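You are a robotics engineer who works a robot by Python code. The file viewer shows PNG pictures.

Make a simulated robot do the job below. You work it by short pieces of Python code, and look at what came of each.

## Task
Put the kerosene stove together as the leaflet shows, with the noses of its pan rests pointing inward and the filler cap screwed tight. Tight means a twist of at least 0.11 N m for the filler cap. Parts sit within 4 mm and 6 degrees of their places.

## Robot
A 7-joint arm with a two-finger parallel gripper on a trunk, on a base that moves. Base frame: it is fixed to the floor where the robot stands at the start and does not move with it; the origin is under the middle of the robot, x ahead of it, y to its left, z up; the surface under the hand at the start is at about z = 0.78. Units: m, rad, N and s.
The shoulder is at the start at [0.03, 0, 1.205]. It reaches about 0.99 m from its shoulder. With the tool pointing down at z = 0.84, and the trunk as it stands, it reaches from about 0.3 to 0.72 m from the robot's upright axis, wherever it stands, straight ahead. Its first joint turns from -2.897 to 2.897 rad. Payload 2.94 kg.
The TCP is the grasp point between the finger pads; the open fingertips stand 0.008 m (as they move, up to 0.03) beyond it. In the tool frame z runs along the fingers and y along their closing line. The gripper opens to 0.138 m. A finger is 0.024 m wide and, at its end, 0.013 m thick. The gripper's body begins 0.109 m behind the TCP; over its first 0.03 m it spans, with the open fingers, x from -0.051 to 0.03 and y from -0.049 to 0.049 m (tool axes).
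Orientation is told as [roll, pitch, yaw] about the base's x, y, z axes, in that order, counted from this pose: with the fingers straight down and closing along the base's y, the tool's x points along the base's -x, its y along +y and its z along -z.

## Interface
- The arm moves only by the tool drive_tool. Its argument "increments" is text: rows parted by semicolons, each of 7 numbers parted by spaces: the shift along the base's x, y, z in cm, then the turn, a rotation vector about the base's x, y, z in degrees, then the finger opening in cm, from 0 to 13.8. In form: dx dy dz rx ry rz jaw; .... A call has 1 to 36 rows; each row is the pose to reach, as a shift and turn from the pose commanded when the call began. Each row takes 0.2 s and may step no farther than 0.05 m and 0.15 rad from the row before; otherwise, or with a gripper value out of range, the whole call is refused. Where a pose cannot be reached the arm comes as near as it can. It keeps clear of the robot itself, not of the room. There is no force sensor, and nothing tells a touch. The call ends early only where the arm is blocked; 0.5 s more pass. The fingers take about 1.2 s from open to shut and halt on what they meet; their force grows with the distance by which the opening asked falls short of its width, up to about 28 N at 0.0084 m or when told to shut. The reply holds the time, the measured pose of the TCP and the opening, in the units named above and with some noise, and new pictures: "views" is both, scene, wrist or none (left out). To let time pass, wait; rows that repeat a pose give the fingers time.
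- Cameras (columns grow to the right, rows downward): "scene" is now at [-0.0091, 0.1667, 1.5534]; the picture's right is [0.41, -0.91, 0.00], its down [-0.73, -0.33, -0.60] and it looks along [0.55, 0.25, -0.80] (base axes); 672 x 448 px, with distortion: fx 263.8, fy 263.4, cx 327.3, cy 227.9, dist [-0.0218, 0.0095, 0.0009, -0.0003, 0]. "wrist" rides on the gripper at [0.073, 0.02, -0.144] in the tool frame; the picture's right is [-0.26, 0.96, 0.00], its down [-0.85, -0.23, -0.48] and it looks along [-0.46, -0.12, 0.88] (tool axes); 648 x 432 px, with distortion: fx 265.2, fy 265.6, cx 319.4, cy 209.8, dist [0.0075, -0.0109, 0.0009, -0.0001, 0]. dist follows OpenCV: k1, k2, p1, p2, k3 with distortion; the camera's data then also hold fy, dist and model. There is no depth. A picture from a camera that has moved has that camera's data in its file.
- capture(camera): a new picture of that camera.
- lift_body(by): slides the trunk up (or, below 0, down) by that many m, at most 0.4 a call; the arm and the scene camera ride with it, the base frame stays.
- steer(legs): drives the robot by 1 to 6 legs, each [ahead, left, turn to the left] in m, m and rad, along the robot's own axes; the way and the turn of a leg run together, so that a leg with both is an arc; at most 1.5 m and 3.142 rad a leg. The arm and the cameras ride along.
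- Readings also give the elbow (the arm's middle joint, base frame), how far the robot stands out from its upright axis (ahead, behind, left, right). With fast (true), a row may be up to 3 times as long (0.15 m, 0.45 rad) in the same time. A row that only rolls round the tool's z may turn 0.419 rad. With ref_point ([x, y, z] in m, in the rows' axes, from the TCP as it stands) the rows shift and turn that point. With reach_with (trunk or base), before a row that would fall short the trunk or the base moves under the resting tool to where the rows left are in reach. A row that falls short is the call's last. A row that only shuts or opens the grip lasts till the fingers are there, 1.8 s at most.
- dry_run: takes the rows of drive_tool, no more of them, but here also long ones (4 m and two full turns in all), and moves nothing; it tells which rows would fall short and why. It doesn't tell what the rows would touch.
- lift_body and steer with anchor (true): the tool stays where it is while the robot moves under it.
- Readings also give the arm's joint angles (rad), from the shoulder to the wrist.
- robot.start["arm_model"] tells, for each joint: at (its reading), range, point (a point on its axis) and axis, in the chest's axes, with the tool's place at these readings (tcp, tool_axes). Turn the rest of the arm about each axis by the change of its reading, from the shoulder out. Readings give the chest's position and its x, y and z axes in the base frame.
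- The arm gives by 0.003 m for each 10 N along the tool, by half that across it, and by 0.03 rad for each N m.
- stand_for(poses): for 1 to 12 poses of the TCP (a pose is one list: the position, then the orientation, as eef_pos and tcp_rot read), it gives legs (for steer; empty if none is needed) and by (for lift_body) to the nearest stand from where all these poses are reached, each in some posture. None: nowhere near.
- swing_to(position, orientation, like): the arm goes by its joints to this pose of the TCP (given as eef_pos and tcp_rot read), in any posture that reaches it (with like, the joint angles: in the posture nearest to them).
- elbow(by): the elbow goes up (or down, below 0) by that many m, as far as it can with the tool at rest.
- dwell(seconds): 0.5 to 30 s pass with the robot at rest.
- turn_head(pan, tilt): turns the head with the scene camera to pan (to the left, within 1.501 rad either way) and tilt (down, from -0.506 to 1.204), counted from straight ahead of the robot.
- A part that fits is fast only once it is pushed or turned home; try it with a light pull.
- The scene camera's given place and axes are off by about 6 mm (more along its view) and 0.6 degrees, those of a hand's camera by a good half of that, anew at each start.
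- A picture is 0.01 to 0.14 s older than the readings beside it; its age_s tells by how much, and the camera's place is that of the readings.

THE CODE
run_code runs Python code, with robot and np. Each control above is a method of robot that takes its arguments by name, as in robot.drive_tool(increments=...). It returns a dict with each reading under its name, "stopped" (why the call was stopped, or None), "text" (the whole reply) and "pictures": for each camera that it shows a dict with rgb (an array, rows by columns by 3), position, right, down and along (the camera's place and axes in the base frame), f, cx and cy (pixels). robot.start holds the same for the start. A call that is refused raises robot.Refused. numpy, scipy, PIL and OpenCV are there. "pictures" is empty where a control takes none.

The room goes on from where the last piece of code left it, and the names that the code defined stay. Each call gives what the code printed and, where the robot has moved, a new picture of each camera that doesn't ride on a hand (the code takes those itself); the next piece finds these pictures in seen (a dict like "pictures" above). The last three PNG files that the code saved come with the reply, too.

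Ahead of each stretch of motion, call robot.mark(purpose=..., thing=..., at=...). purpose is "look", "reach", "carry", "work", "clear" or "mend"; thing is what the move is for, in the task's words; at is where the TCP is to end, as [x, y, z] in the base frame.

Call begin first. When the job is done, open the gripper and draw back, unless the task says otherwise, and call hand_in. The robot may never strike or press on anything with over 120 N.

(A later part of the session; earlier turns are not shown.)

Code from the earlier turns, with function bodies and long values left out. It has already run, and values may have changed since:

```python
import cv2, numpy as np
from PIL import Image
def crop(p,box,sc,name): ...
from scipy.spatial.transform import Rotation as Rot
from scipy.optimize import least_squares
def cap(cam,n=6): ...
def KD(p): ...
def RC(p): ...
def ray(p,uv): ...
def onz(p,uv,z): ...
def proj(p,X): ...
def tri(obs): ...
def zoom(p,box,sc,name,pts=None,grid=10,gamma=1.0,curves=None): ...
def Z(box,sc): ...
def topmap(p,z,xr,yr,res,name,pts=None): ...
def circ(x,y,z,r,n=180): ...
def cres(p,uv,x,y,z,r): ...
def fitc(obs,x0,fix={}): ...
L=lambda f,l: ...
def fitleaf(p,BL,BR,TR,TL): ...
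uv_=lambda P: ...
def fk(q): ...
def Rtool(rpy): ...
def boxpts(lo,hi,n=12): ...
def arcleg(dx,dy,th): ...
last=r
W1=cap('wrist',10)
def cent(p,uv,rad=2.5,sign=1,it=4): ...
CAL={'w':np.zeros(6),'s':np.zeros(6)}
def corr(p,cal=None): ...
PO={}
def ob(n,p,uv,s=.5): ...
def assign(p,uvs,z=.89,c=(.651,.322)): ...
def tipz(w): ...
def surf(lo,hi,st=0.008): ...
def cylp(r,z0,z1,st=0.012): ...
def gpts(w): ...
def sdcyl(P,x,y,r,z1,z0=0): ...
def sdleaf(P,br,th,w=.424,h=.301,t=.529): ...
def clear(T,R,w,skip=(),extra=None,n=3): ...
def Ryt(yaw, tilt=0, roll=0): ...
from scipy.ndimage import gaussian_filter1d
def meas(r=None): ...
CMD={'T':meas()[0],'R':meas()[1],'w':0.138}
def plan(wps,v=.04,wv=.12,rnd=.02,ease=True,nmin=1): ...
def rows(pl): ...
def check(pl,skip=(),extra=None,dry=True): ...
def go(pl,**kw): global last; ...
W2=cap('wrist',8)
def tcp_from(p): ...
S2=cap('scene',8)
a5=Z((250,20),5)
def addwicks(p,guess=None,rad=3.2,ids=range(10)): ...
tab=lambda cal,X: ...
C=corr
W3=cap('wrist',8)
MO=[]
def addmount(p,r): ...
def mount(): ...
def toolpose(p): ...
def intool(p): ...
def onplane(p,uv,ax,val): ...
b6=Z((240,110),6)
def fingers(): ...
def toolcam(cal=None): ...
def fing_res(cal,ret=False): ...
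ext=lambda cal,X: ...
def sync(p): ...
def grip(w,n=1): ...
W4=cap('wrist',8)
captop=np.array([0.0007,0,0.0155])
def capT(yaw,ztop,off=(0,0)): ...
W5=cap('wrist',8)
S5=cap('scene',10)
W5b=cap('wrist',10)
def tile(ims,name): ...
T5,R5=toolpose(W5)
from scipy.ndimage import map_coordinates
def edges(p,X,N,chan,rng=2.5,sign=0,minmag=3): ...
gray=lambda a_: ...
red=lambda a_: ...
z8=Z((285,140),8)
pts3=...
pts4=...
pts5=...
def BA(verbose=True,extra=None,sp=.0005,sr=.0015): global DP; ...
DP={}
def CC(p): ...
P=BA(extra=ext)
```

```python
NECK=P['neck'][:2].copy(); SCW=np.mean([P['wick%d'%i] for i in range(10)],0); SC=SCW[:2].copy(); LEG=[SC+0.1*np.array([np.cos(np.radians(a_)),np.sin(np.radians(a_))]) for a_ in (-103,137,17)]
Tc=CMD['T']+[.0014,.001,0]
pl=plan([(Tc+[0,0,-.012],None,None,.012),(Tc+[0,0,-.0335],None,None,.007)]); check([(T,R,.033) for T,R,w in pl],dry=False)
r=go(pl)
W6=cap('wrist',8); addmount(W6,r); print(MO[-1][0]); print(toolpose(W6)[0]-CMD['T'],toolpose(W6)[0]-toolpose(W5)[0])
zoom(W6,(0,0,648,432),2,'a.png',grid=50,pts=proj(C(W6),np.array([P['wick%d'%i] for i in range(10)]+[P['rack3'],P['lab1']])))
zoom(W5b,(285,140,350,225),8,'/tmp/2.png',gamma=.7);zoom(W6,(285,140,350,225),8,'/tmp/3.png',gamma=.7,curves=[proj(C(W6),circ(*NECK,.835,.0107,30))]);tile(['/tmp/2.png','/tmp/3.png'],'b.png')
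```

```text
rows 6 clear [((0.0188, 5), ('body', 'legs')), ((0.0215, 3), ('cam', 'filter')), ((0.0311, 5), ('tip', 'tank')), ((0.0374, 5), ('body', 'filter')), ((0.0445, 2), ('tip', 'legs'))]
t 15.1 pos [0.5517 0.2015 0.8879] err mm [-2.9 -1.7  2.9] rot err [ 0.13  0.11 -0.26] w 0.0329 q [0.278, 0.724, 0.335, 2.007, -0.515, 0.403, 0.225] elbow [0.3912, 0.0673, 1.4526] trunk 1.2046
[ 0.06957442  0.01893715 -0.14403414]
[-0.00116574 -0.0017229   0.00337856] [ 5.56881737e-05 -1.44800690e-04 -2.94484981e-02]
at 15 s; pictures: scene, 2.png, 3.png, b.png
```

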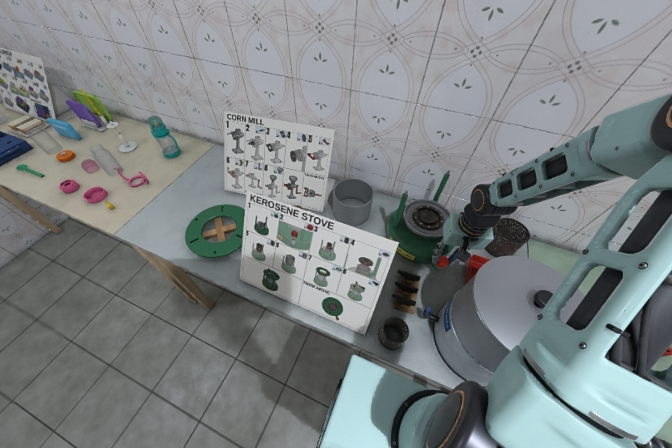

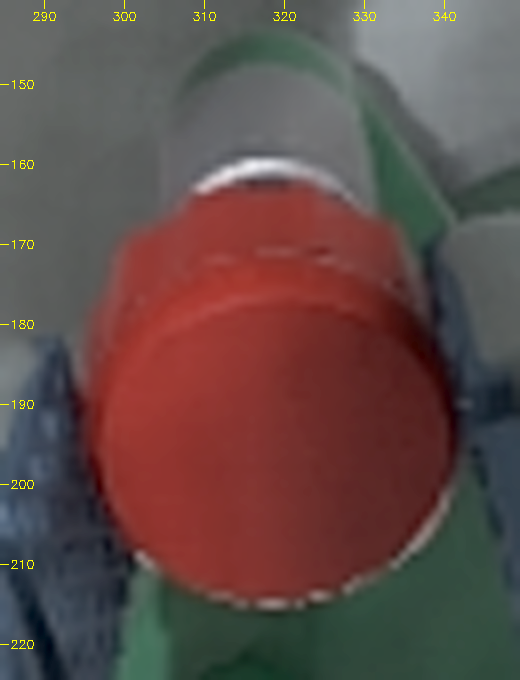

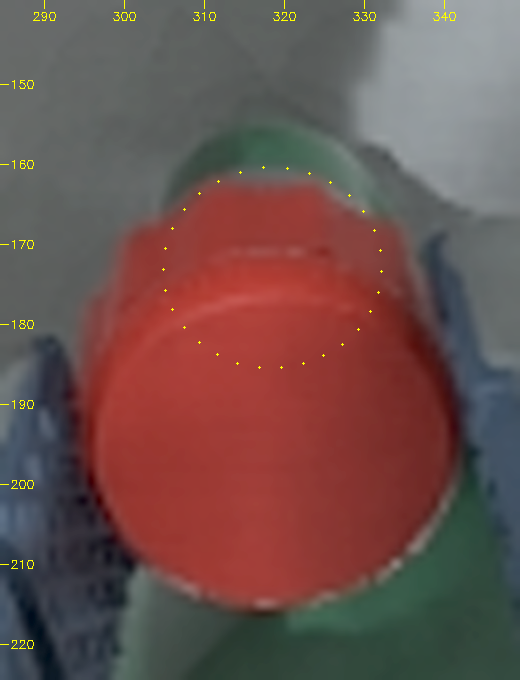

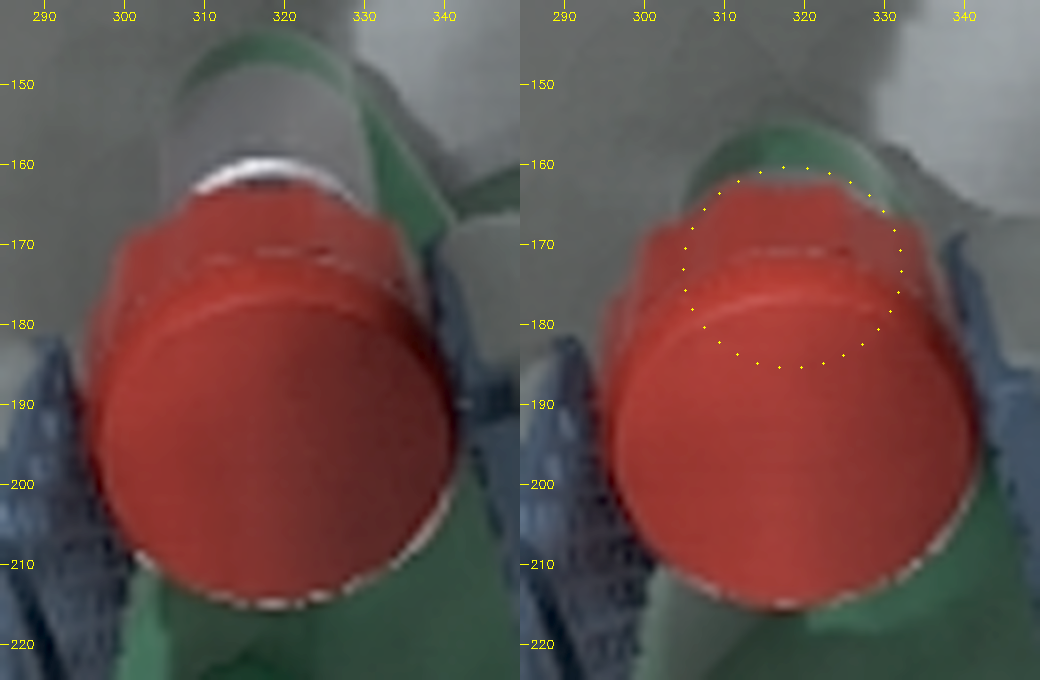

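```python
T6,R6=toolpose(W6); print(T6,CMD['T'])
rim=R6.T@(np.r_[NECK,.8668]-T6); print('rim in tool',rim)
AXIS=NECK+np.array([-.0003,.0008])
def spin(y0,y1,z0,z1,w,step=8.0,tilt=-5,ax=None):
    ax=AXIS if ax is None else ax
    n=int(np.ceil(abs(y1-y0)/step))+2; s=np.r_[.4,np.ones(n-2),.4].cumsum(); s/=s[-1]; out=[]
    for k in s:
        R=Ryt(y0+(y1-y0)*k,tilt); out.append((np.r_[ax,z0+(z1-z0)*k]-R@rim,R,w))
    return out
pl=spin(35,-140,.8650,.8635,.0275)
print([ (i,clear(T+[0,0,.001],R,.033)[0]) for i,(T,R,w) in enumerate(pl)][::2]); print(robot.dry_run(increments=rows(pl))['text']); print(last['text'])
```

```text
[0.55348374 0.20143601 0.88838058] [0.55464948 0.20315891 0.88500203]
rim in tool [0.00094343 0.00030065 0.021581  ]
[(0, (0.0225, 'body', 'legs')), (2, (0.0247, 'body', 'legs')), (4, (0.0225, 'body', 'legs')), (6, (0.0157, 'body', 'legs')), (8, (0.0066, 'body', 'legs')), (10, (0.011, 'body', 'legs')), (12, (0.0162, 'body', 'legs')), (14, (0.0173, 'body', 'legs')), (16, (0.0141, 'body', 'legs')), (18, (0.0057, 'body', 'legs')), (20, (0.005, 'body', 'legs')), (22, (0.0157, 'body', 'legs'))]
every row is in reach
t: 15.1
eef_pos: [0.5517, 0.2015, 0.8879]
tcp_rot: [0.003, -0.087, 0.606]
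gripper_width: 0.0329
joint angles: [0.278, 0.724, 0.335, 2.007, -0.515, 0.403, 0.225]
elbow: [0.3912, 0.0673, 1.4526]
joints allow a turn about the tool's z of: [4.189, -3.84]
trunk travel left (down, up): [-0.425, 0.029]
robot x, y, heading: [0.104, 0.0099, 0.387]
stands out: [0.532, 0.283, 0.283, 0.283]
chest position: [0.1023, 0.011, 1.2046]
chest axes: [[0.9247, 0.3807, 0.0014], [-0.3807, 0.9247, -0.0001], [-0.0013, -0.0005, 1.0]]
head pan, tilt: [0.421, 0.925]
at 15 s; pictures: scene
```

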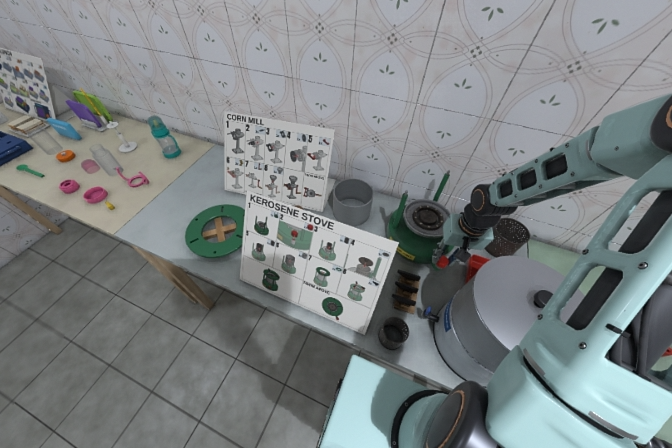

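```python
robot.mark(purpose='work',thing='filler cap',at=pl[-1][0].round(4).tolist())
r=go(pl); print(r['chest position'],r['chest axes'])
W7=cap('wrist',8); addmount(W7,r); T7,R7=toolpose(W7); print(MO[-1][0]); print(T7-CMD['T'],'rim world',T7+R7@rim, Rot.from_matrix(R7@CMD['R'].T).as_rotvec())
S7=cap('scene',8)
zoom(W7,(0,0,648,432),2,'a.png',grid=50,pts=proj(C(W7),np.array([P['wick%d'%i] for i in range(10)]+[P['rack3'],P['lab1'],P['rack2'],P['rack1']])).clip(-999,999))
def pair(pa,pb,box=(285,140,350,225),sc=8,name='b.png',g=.7,curves=None):
    ims=[]
    for p,cv in ((pa,None),(pb,curves)):
        zoom(p,box,sc,'/tmp/t.bmp',gamma=g,curves=cv); ims.append(np.array(Image.open('/tmp/t.bmp')))
    Image.fromarray(np.concatenate(ims,1)).save(name)
pair(W6,W7,curves=[proj(C(W7),circ(*NECK,.835,.0107,30))])
pair(S2,S7,(380,180,480,290),6,'c.png',1)
```

```text
t 20.2 pos [0.5528 0.2029 0.8866] err mm [-1.4 -1.   1.5] rot err [ 0.01 -0.01  0.26] w 0.0329 q [-0.351, 0.817, -0.414, 1.838, 0.452, 0.67, 2.498] elbow [0.35, 0.2053, 1.4299] trunk 1.2049
[0.1027, 0.0113, 1.2049] [[0.9247, 0.3807, 0.0009], [-0.3807, 0.9247, -0.0001], [-0.0009, -0.0002, 1.0]]
[ 0.07446427  0.02167993 -0.14441642]
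[1.53147052e-03 4.85536615e-05 1.94000757e-03] rim world [0.55522211 0.20313932 0.86544027] [6.19794192e-06 4.95665963e-04 4.41167386e-03]
at 20 s; pictures: scene, a.png, b.png, c.png
```

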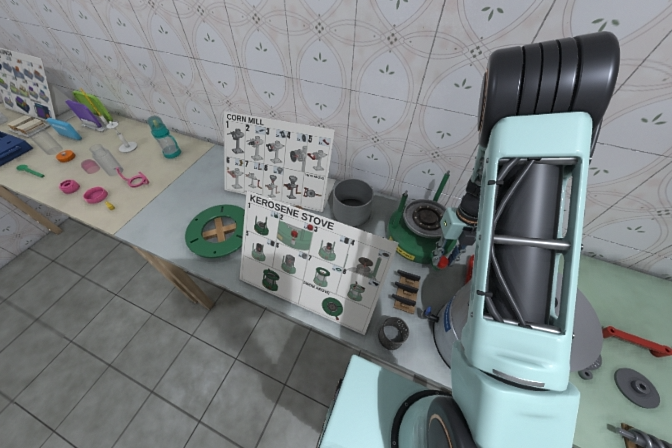

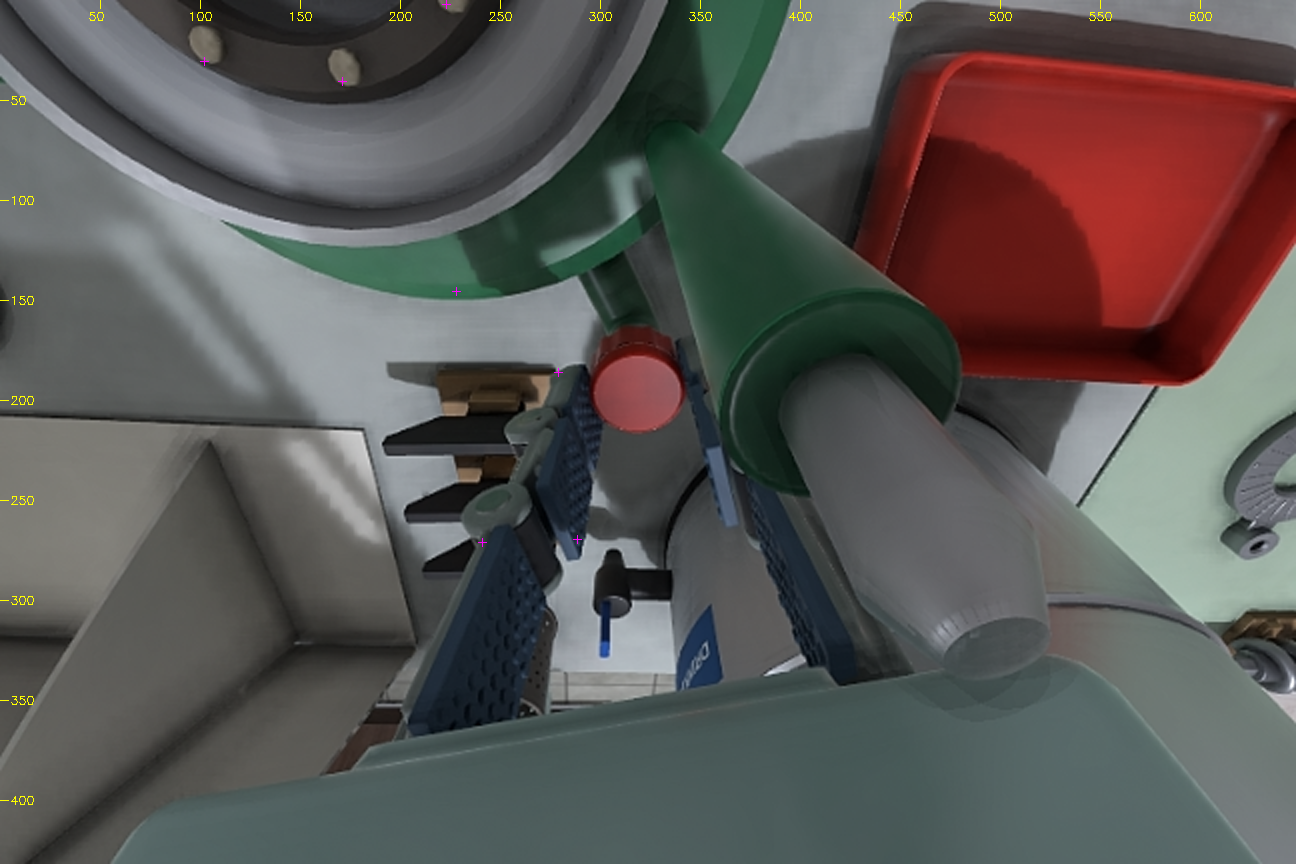

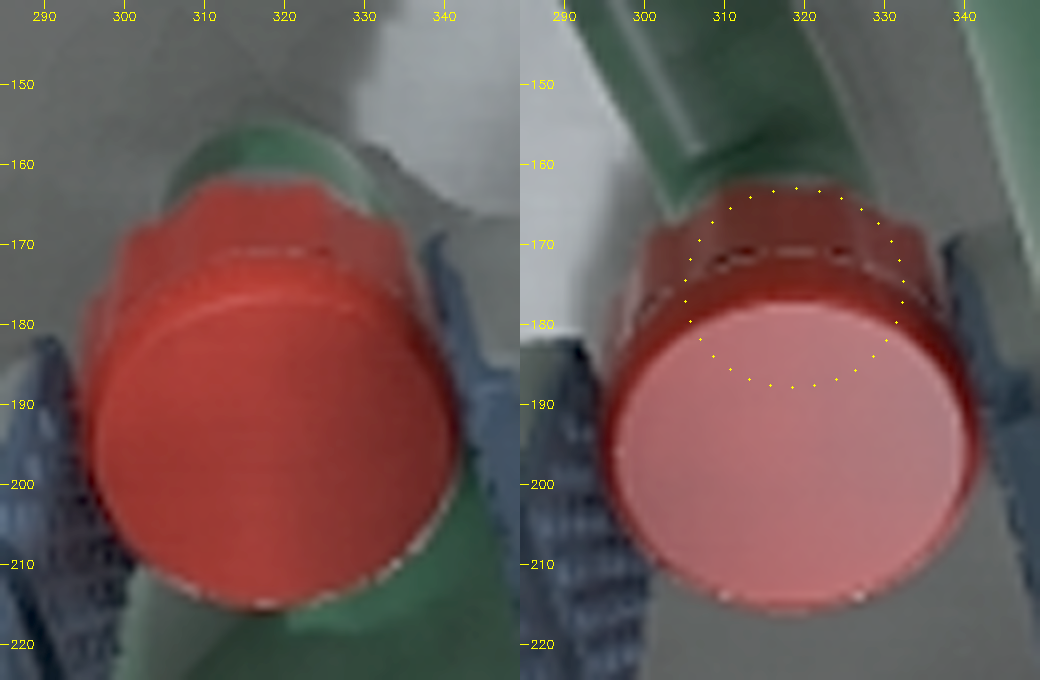

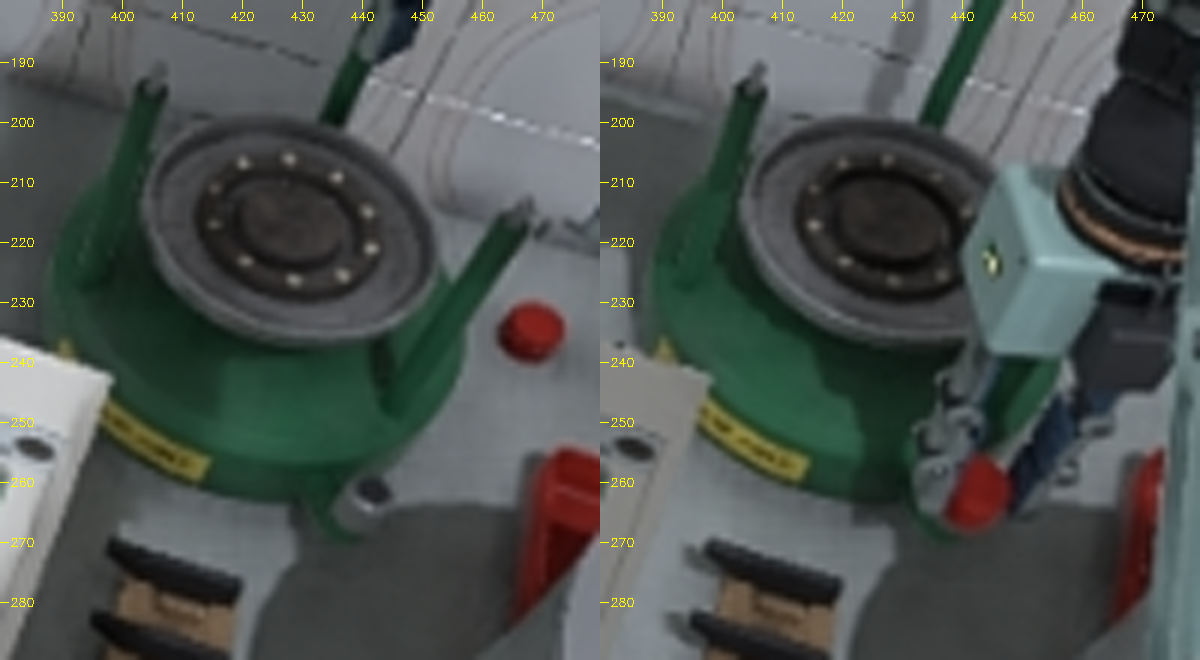

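```python
for nm,p,ids in (('W6',W6,(3,4,7,8)),):
    for i in ids:
        pr=proj(C(p),P['wick%d'%i]); uv=cent(p,pr+[0,2],4.2); print(nm,i,pr.round(1),(uv-pr).round(2))
zoom(W6,(330,240,520,360),5,'a.png',grid=20,pts=proj(C(W6),np.array([P['wick%d'%i] for i in range(10)])),gamma=.7)
for i in (6,7,8): print(i,proj(C(W7),P['wick%d'%i]))
print(cent(W7,(102.5,22.5),10),cent(W7,(172,33),10))
zoom(W7,(340,130,560,360),4,'b.png',grid=20,curves=[proj(C(W7),circ(*LEG[0],.993,.008,30)),proj(C(W7),circ(*LEG[0],1.012,.002,20))])
zoom(W7,(170,160,310,300),7,'c.png',grid=20,gamma=.6,pts=proj(C(W7),np.array([P['rack3'],P['rack2'],P['rack1']])))
for m in MO: print(m[0].round(4),Rot.from_matrix(m[1]).as_rotvec().round(4))
```

```text
W6 3 [464.3 334.6] [-1.88  0.1 ]
W6 4 [465.  316.2] [-2.01  0.59]
W6 7 [380.8 316.2] [-1.72  0.19]
W6 8 [366.2 334.7] [-1.82  0.44]
6 [170.86481559  40.27030106]
7 [222.62461633   1.51879439]
8 [244.52594403 -85.02414265]
[101.22783868  21.85144005] [171.02388258  33.22536323]
[ 0.0708  0.0209 -0.1433] [ 0.3449  0.4545 -1.7918]
[ 0.0717  0.0215 -0.1436] [ 0.3465  0.4521 -1.7935]
[ 0.0732  0.0199 -0.1429] [ 0.3487  0.4556 -1.7923]
[ 0.0717  0.0213 -0.1426] [ 0.3465  0.4542 -1.7927]
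[ 0.0709  0.0202 -0.1442] [ 0.3473  0.4553 -1.7943]
[ 0.0712  0.0197 -0.1456] [ 0.3483  0.4544 -1.7913]
[ 0.0696  0.0189 -0.144 ] [ 0.3472  0.4516 -1.7949]
[ 0.0745  0.0217 -0.1444] [ 0.3475  0.4548 -1.7928]
at 20 s; pictures: a.png, b.png, c.png
```

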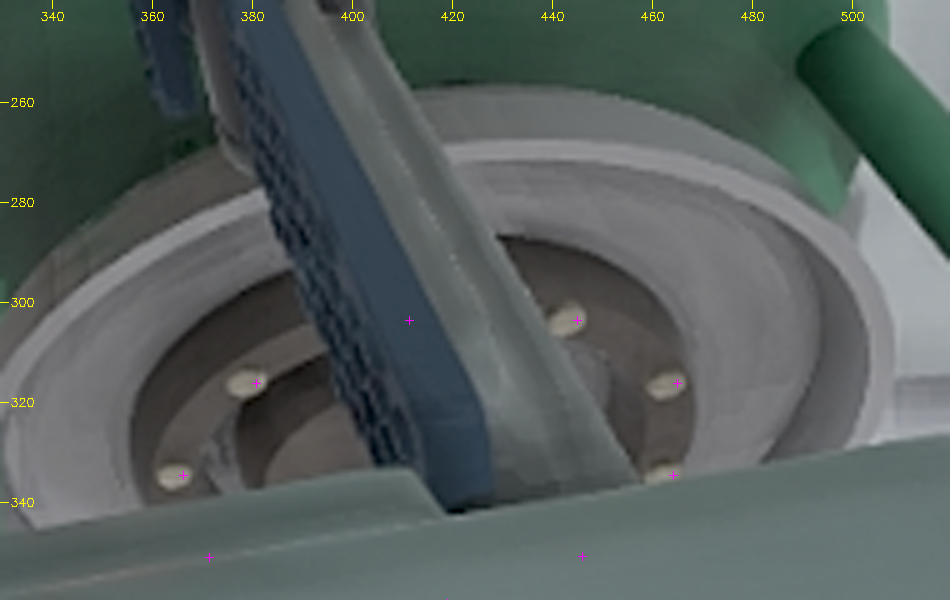

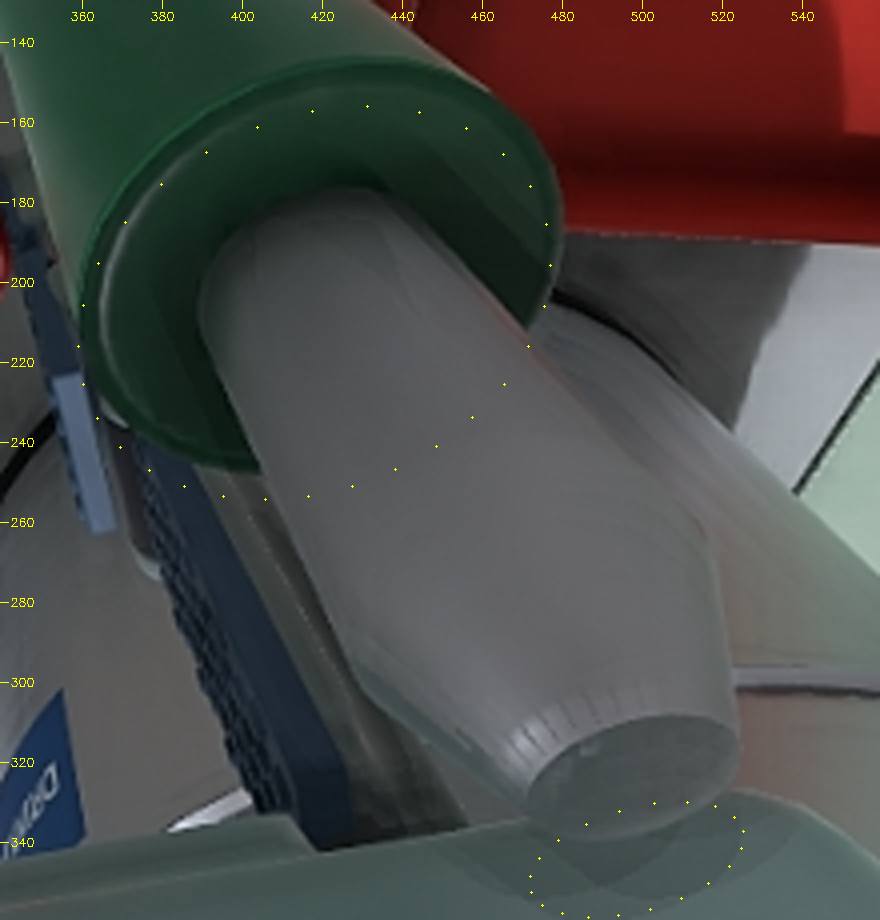

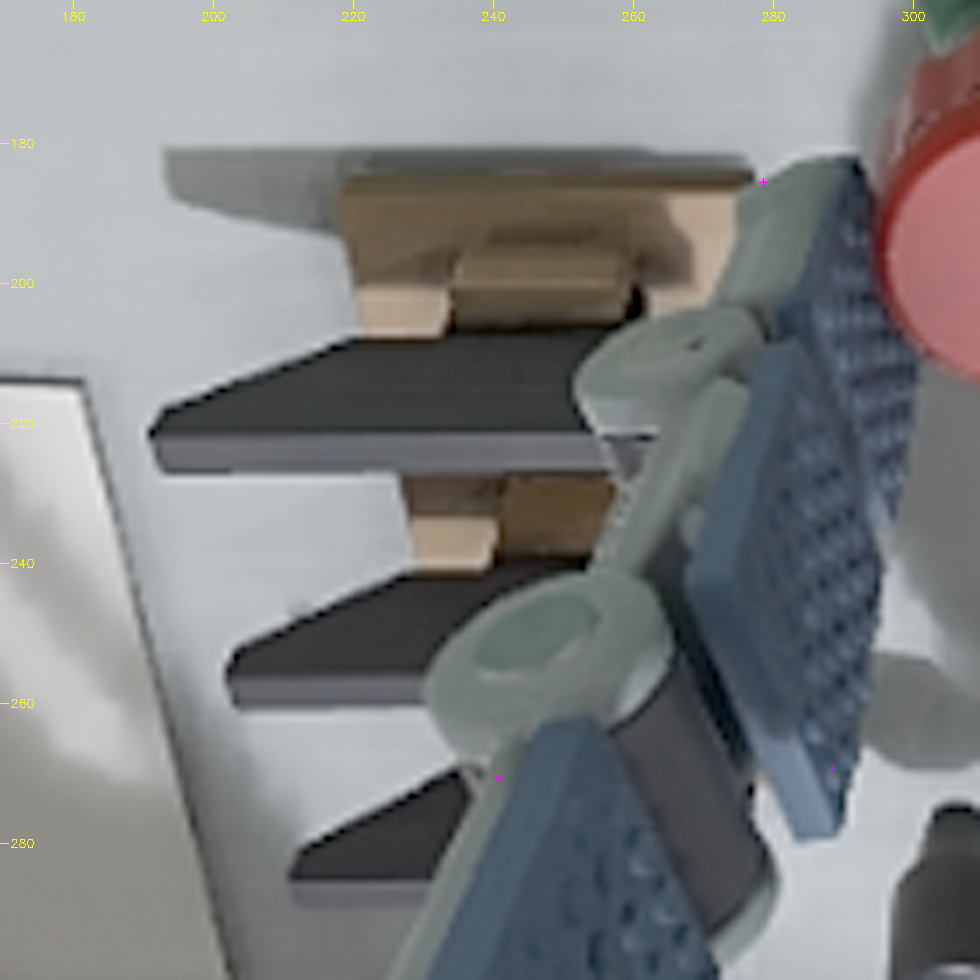

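```python
b7=Z((340,130),4);c7=Z((170,160),7)
ob('wick5',W7,(102,22.3),.8);ob('wick6',W7,(171.5,33.5),.8)
ob('tipA',W7,b7(635,778),2);ob('shA',W7,b7(318,272),3)
ob('rack3',W7,c7(756,186),.6)
PO['rack3']=[o for o in PO['rack3'] if o[0] is not W1]; ob('rack3',W5,(354,100),.6)
ob('rack4',W7,c7(342,193),.6);ob('rack4',W5,(417,93.5),.8);ob('rack4',W2,a5(213,45),.8)
ob('lab1',W5,(395,162.5),.6)
ob('leafBR',W7,(207.5,322),1.)
for i in (4,7): ob('wick%d'%i,W6,cent(W6,proj(C(W6),P['wick%d'%i])+[-2,0],4.2),.3)
ob('capon',W6,z8(272,455),.6);ob('capon',W7,z8(271,457),.6)
ext2=lambda cal,X:np.r_[ext(cal,X),(X['capon'][:2]-X['neck'][:2])/.0005,(X['tipA'][:2]-X['shA'][:2])/.0002,(X['tipB'][:2]-X['shB'][:2])/.0002,(X['tipA'][2]-X['tipB'][2])/.0003,(X['shA'][2]-X['shB'][2])/.0003]
P=BA(extra=ext2,sp=.0007); print(np.mean([P['wick%d'%i] for i in range(10)],0))
```

```text
cost 43.6157434086641 329 w [-1.9 -2.3 -0.2 -4.  -3.6 -3.7] [0.4 0.6 1.  1.8 1.8 2.2] s [ 1.3  1.9  3.   4.3 -8.2 -4.6]
[[ 0.1  0.5 -0.2  0.7 -0.4 -0.4]
 [-0.2  0.  -0.1  0.4  0.5 -1.3]
 [-0.1 -0.1  0.1 -0.4  0.2  0. ]
 [-0.   0.1 -0.1  0.3 -0.  -0. ]
 [ 0.5  0.9 -0.4  0.3 -0.2 -1. ]
 [-0.1 -0.6  0.8 -0.8  0.7  0.4]
 [ 0.7 -0.3  0.1 -0.4 -0.4  0.3]
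 [ 0.   0.6  0.4  0.3 -1.5  1.8]
 [ 0.1  0.  -0.   0.2 -0.4 -0.1]]
wick4 [0.6116 0.3471 0.8925] [0.6 0.6 1.2] [0.1, 0.1, 0.1, 0.1, 0.2, 0.3, 0.2]
tipB [0.5726 0.3893 1.0108] [0.6 0.6 1.2] [0.4, 0.6, 0.1, 0.5]
shB [0.5726 0.3894 0.993 ] [0.6 0.6 1.2] [0.3, 0.4, 0.2, 0.4]
tipA [0.6228 0.2241 1.0109] [0.6 0.5 1.2] [0.4, 0.7, 0.7, 1.1]
shA [0.623 0.224 0.993] [0.6 0.5 1.2] [0.4, 0.6, 1.1, 3.3]
neck [0.5548 0.2023 0.8569] [0.5 0.5 1.4] [0.3, 0.2, 0.4, 0.1, 0.1]
cap [0.7694 0.1986 0.7971] [2.1 1.1 3. ] [0.4, 0.3, 0.4, 0.1]
lab1 [0.5398 0.276  0.8169] [0.8 0.7 1.8] [0.2, 0.2, 0.3, 0.0, 0.1]
lab2 [0.5477 0.3826 0.8159] [2.7 1.1 4.7] [0.1, 0.1]
leafTR [0.3884 0.2884 1.0416] [0.7 0.5 1.5] [0.2, 0.1, 0.0, 0.2]
leafBR [0.2481 0.233  0.7811] [1.  1.2 2.1] [0.6, 0.2, 1.7, 1.0, 3.4]
lidknob [0.4205 0.5085 0.8029] [1.6 2.8 5.5] [0.2, 0.4]
rack1 [0.3724 0.2249 0.7817] [1.2 0.9 4.3] [0.1, 0.6, 0.3]
rack2 [0.3984 0.1707 0.7814] [1.1 1.1 3.4] [0.1, 0.4, 0.2, 0.4]
leafw [0.8594 0.2335 0.7782] [8.2 1.7 7. ] [0.4, 0.3, 0.3]
rack3 [0.5051 0.2232 0.7852] [0.6 0.6 2. ] [0.6, 0.4, 0.3]
rack4 [0.48   0.2763 0.7864] [0.8 0.7 2. ] [0.1, 0.3, 0.3]
capon [0.5545 0.2026 0.8695] [0.5 0.5 1.4] [0.5, 1.2]
[0.64606781 0.32109111 0.89245938]
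at 20 s; pictures: none, as the robot has not moved
```

```python
NECK=np.array([.5546,.2024]); SCW=np.mean([P['wick%d'%i] for i in range(10)],0); SC=SCW[:2].copy(); LEG=[SC+0.1*np.array([np.cos(np.radians(a_)),np.sin(np.radians(a_))]) for a_ in (-103.3,136.7,16.7)]
AXIS=NECK+np.array([-.0003,.0005])
def at(y,z,w): R=Ryt(y,-5); return (np.r_[AXIS,z]-R@rim,R,w)
back=[at(-140,.8640,.046),at(-140,.8645,.046)]+spin(-140,35,.8645,.8645,.046,8.3)
print(min([clear(T,R,w)[0] for T,R,w in back]))
r=go(back+[at(35,.8645,.0305),at(35,.8645,.0305)])
W8=cap('wrist',8); T8,R8=toolpose(W8); print(T8+R8@rim, Rot.from_matrix(R8@CMD['R'].T).as_rotvec())
pair(W6,W8,curves=[proj(C(W8),circ(*NECK,.835,.0107,30))])
```

```text
(0.0022, 'body', 'legs')
t 26.7 pos [0.5529 0.2023 0.885 ] err mm [-0.8  0.2 -1.1] rot err [0.32 0.24 0.39] w 0.0329 q [0.279, 0.728, 0.332, 2.009, -0.511, 0.396, 0.208] elbow [0.3912, 0.0612, 1.4525] trunk 1.2052
[0.55416662 0.20213286 0.86262195] [0.0051758  0.00558352 0.00656565]
at 27 s; pictures: scene, b.png
```

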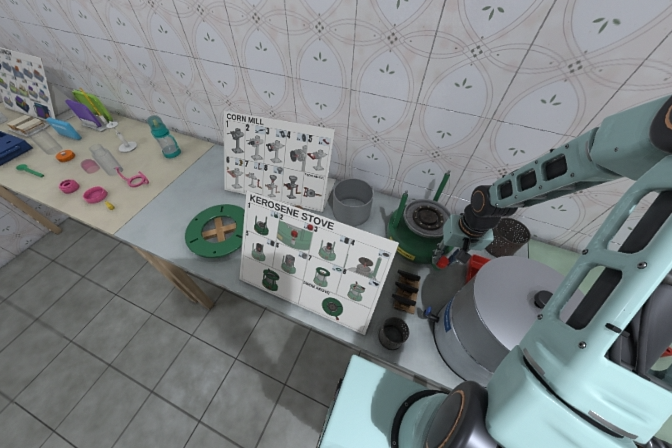

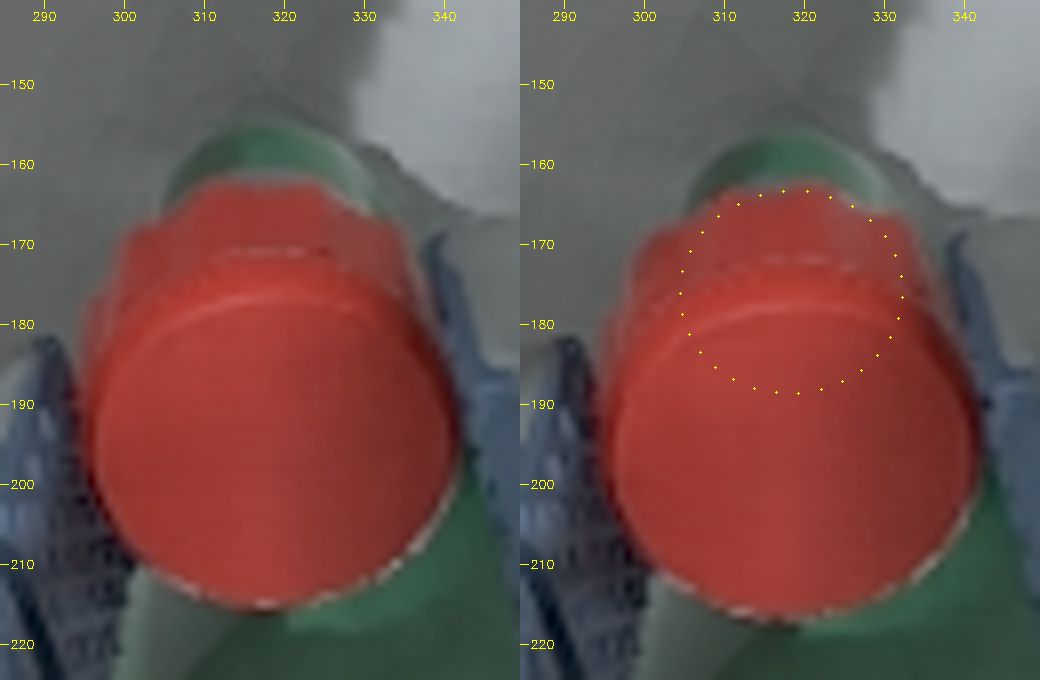

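```python
pl=spin(35,-70,.8645,.8638,.0300)
robot.mark(purpose='work',thing='filler cap',at=pl[-1][0].round(4).tolist())
r=go(pl); print(r['chest position'],r['chest axes'])
W9=cap('wrist',8); T9,R9=toolpose(W9); print(T9+R9@rim, Rot.from_matrix(R9@CMD['R'].T).as_rotvec()); S9=cap('scene',8)
pair(W8,W9,curves=[proj(C(W9),circ(*NECK,.835,.0107,30))]); pair(S2,S9,(380,180,480,290),6,'c.png',1)
zoom(W9,(0,0,648,432),2,'a.png',grid=50,pts=proj(C(W9),np.array([P['wick%d'%i] for i in range(10)]+[P['rack3'],P['lab1'],P['rack4'],P['tipA']])).clip(-999,999))
```

```text
t 30.2 pos [0.5542 0.2038 0.8844] err mm [ 0.5  0.1 -1. ] rot err [ 0.14 -0.01 -0.07] w 0.0329 q [-0.204, 0.744, -0.173, 1.92, 0.066, 0.494, 1.632] elbow [0.3561, 0.1664, 1.4453] trunk 1.2047
[0.1032, 0.0106, 1.2047] [[0.9247, 0.3806, 0.0005], [-0.3806, 0.9247, -0.0002], [-0.0005, 0.0, 1.0]]
[0.55291356 0.20472885 0.86231529] [ 1.35136863e-03 -2.95683522e-03  8.01707015e-05]
at 30 s; pictures: scene, b.png, c.png, a.png
```

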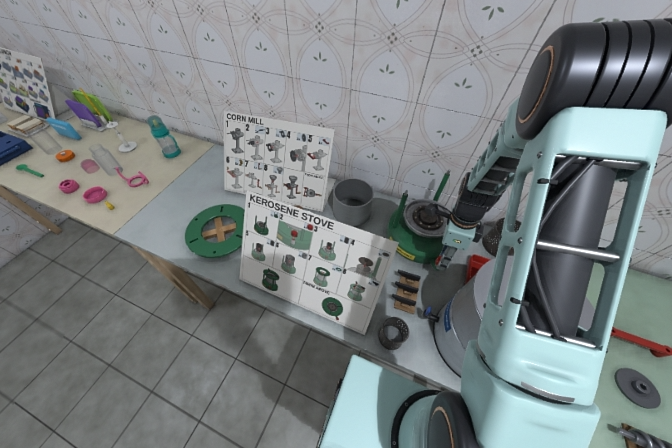

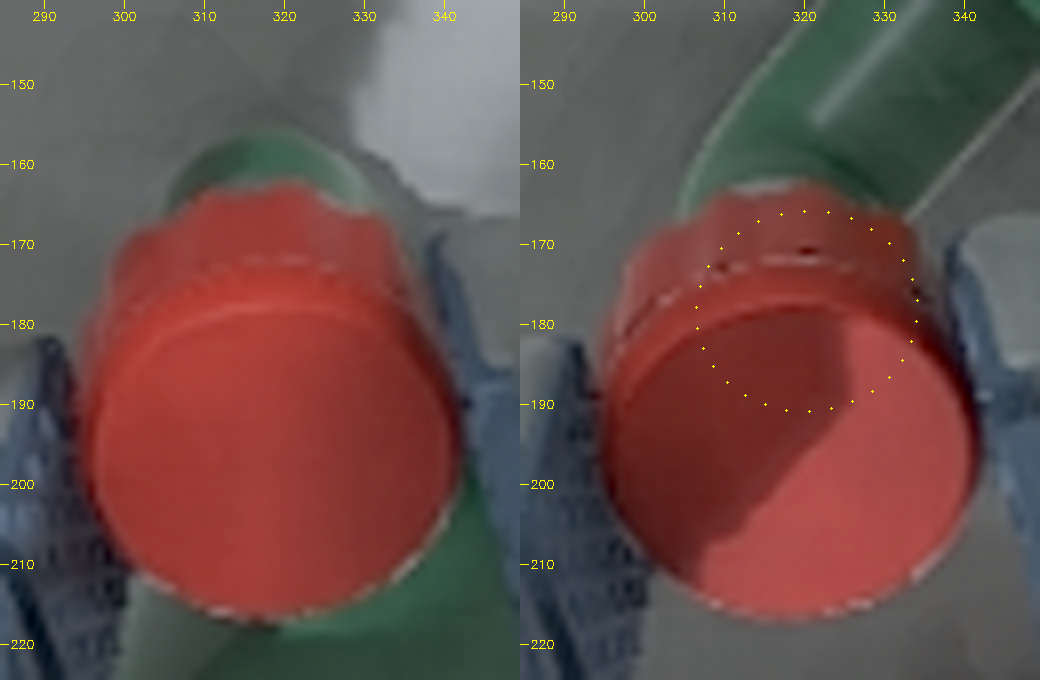

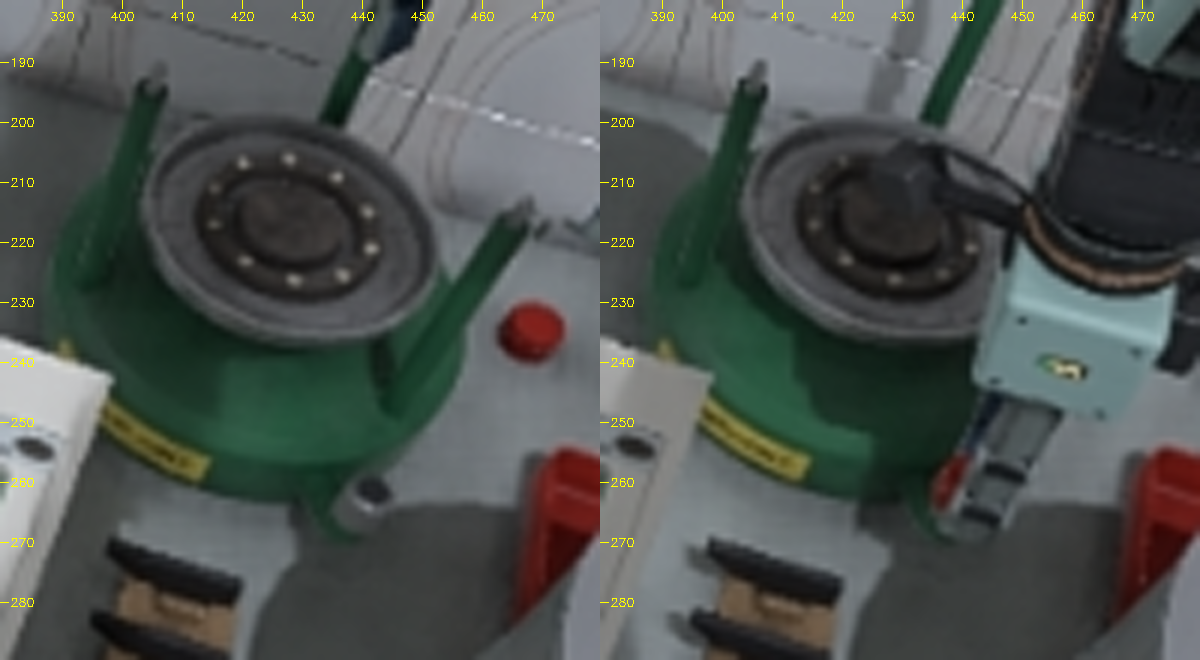

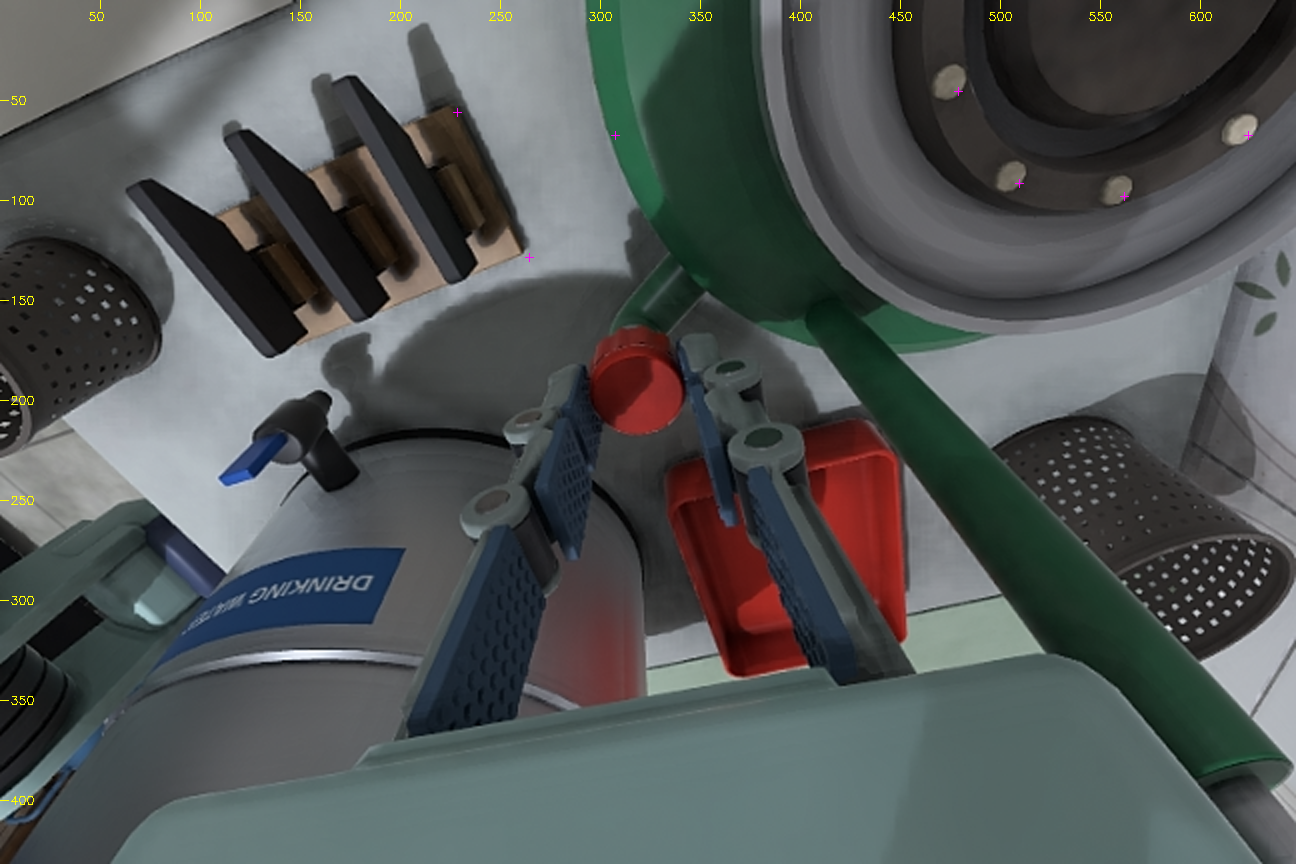

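```python
for y in range(-70,-146,-8):
    T,R,w=at(y,.8622,.033); print(y,clear(T,R,w)[:2])
```

```text
-70 [(0.0171, 'body', 'legs'), (0.0194, 'fing', 'legs')]
-78 [(0.0171, 'body', 'legs'), (0.0191, 'fing', 'legs')]
-86 [(0.0155, 'body', 'legs'), (0.0175, 'fing', 'legs')]
-94 [(0.0124, 'body', 'legs'), (0.0145, 'fing', 'legs')]
-102 [(0.0083, 'body', 'legs'), (0.0129, 'fing', 'legs')]
-110 [(0.0031, 'body', 'legs'), (0.0146, 'fing', 'legs')]
-118 [(0.0032, 'body', 'legs'), (0.0189, 'fing', 'legs')]
-126 [(0.0093, 'body', 'legs'), (0.0212, 'cam', 'legs')]
-134 [(0.0147, 'cam', 'legs'), (0.0148, 'body', 'legs')]
-142 [(0.0129, 'cam', 'legs'), (0.0188, 'body', 'legs')]
at 30 s; pictures: none, as the robot has not moved
```

```python
pl=spin(-70,-140,.8638,.8634,.0300)
r=go(pl); print(r['chest position'],r['chest axes'])
W10=cap('wrist',8); T10,R10=toolpose(W10); print(T10+R10@rim, Rot.from_matrix(R10@CMD['R'].T).as_rotvec()); S10=cap('scene',8)
pair(W9,W10,curves=[proj(C(W10),circ(*NECK,.835,.0107,30))]); pair(S2,S10,(380,180,480,290),6,'c.png',1)
pair(W7,W10,(60,0,400,300),2,'a.png')
```

```text
t 32.9 pos [0.5527 0.2022 0.8831] err mm [-2.1 -1.5 -1.9] rot err [ 0.09 -0.02 -0.21] w 0.0329 q [-0.365, 0.826, -0.433, 1.84, 0.478, 0.672, 2.487] elbow [0.3497, 0.2112, 1.4237] trunk 1.2047
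[0.1033, 0.0105, 1.2047] [[0.9247, 0.3807, 0.0004], [-0.3807, 0.9247, 0.0], [-0.0004, -0.0001, 1.0]]
[0.55446063 0.20384999 0.86136954] [-3.83536072e-05 -4.34847621e-04 -3.52219160e-03]
at 33 s; pictures: scene, b.png, c.png, a.png
```

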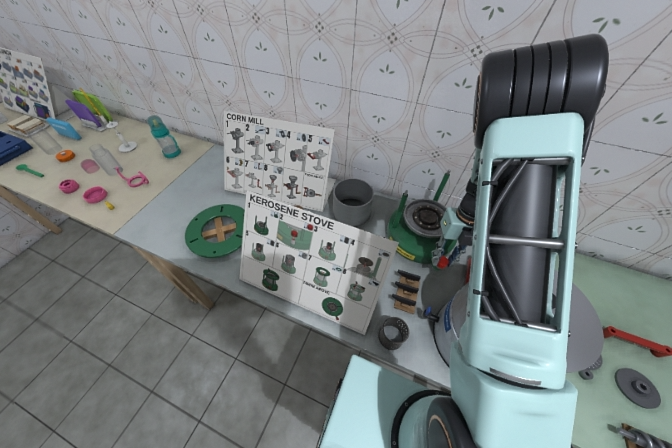

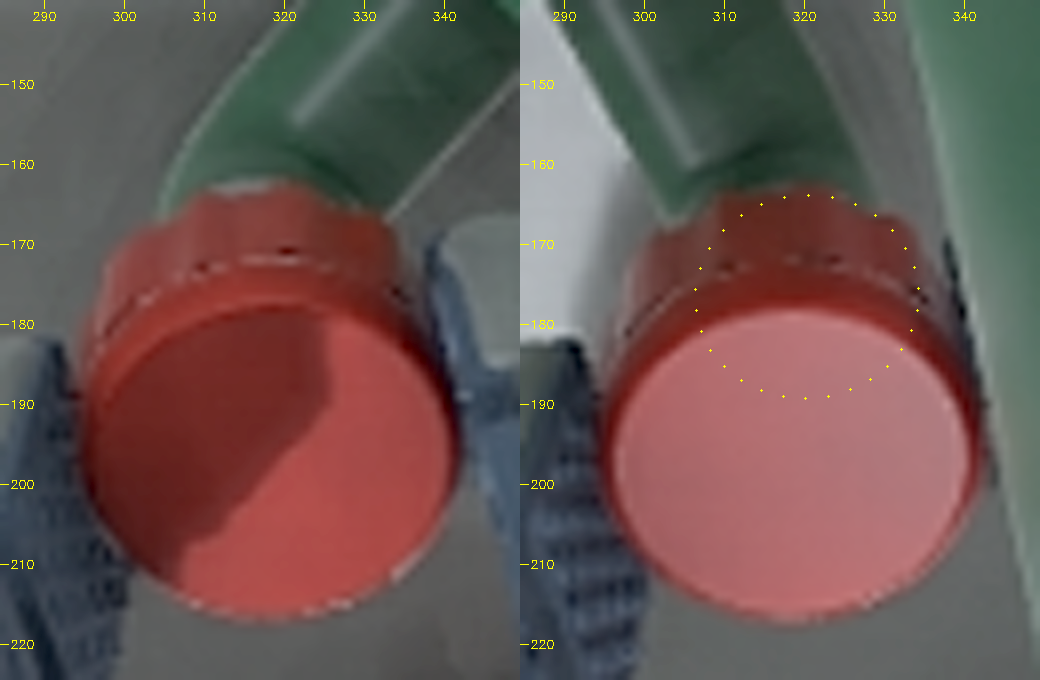

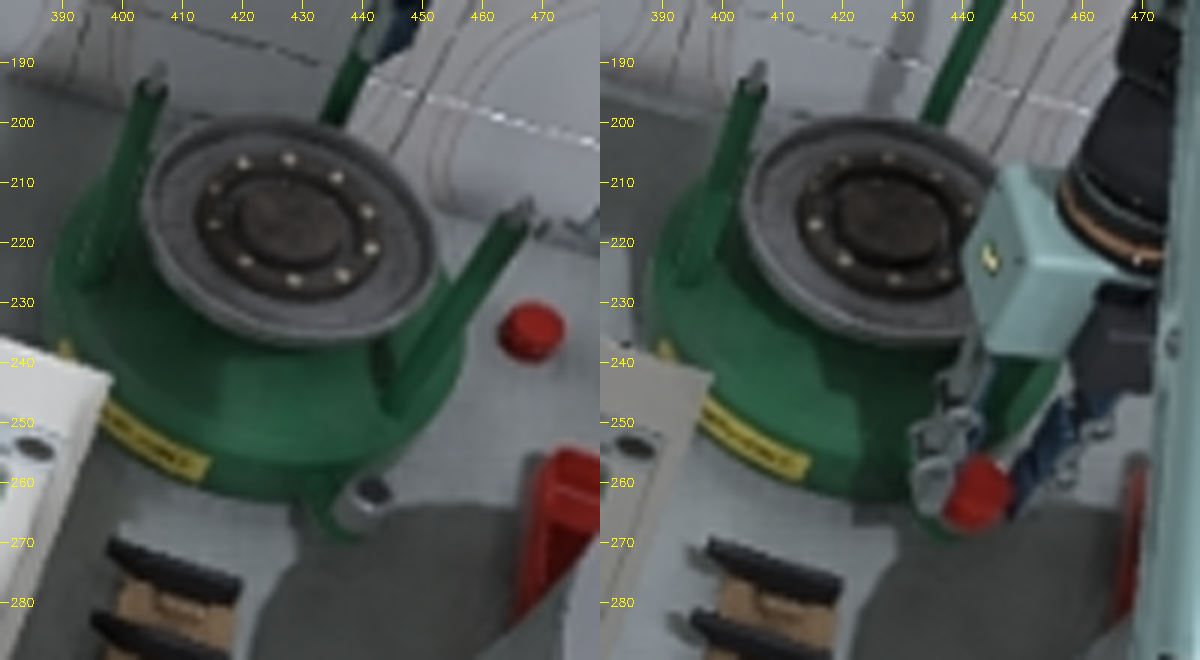

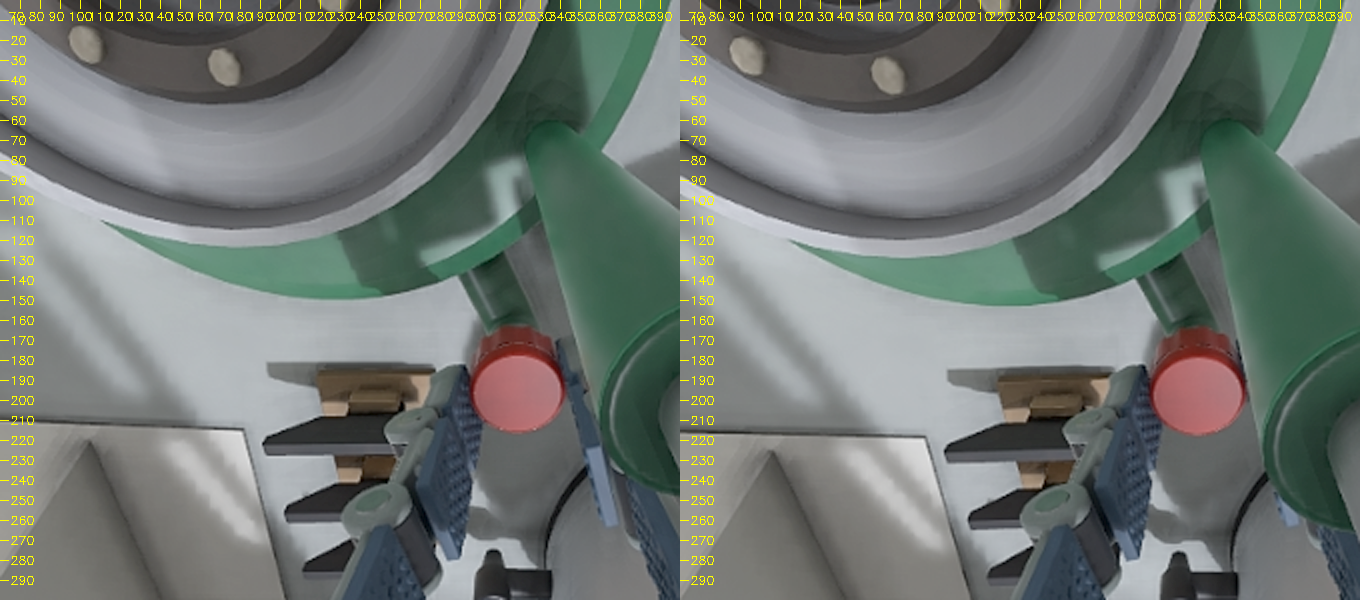

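```python
back=[at(-140,.8636,.046),at(-140,.8642,.046)]+spin(-140,35,.8645,.8635,.046,8.3)
r=go(back+[at(35,.8632,.0300),at(35,.8632,.0300)])
W11=cap('wrist',8); T_,R_=toolpose(W11); print(T_+R_@rim, Rot.from_matrix(R_@CMD['R'].T).as_rotvec())
pl=spin(35,-45,.8632,.8625,.0300)
robot.mark(purpose='work',thing='filler cap',at=pl[-1][0].round(4).tolist())
r=go(pl)
W12=cap('wrist',8); T_,R_=toolpose(W12); print(T_+R_@rim, Rot.from_matrix(R_@CMD['R'].T).as_rotvec()); S12=cap('scene',8)
pair(W11,W12); pair(S2,S12,(380,180,480,290),6,'c.png',1)
zoom(W12,(0,0,648,432),2,'a.png',grid=50,pts=proj(C(W12),np.array([P['wick%d'%i] for i in range(10)]+[P['rack3'],P['lab1'],P['rack4'],P['tipA']])).clip(-999,999))
```

```text
t 39.4 pos [0.5524 0.2018 0.8829] err mm [-1.3 -0.3 -1.9] rot err [0.05 0.13 0.25] w 0.0329 q [0.272, 0.731, 0.328, 2.009, -0.524, 0.393, 0.225] elbow [0.3917, 0.0648, 1.45] trunk 1.205
[0.55405946 0.20276885 0.86208442] [0.00094142 0.00058966 0.00044831]
t 42.1 pos [0.5524 0.2023 0.8817] err mm [-1.  -1.1 -2.4] rot err [ 0.05 -0.19  0.15] w 0.0329 q [-0.122, 0.726, -0.073, 1.96, -0.08, 0.428, 1.314] elbow [0.3625, 0.1498, 1.4512] trunk 1.2057
[0.55460299 0.20222858 0.86094817] [ 0.00057641 -0.00410908  0.00262422]
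at 42 s; pictures: scene, b.png, c.png, a.png
```

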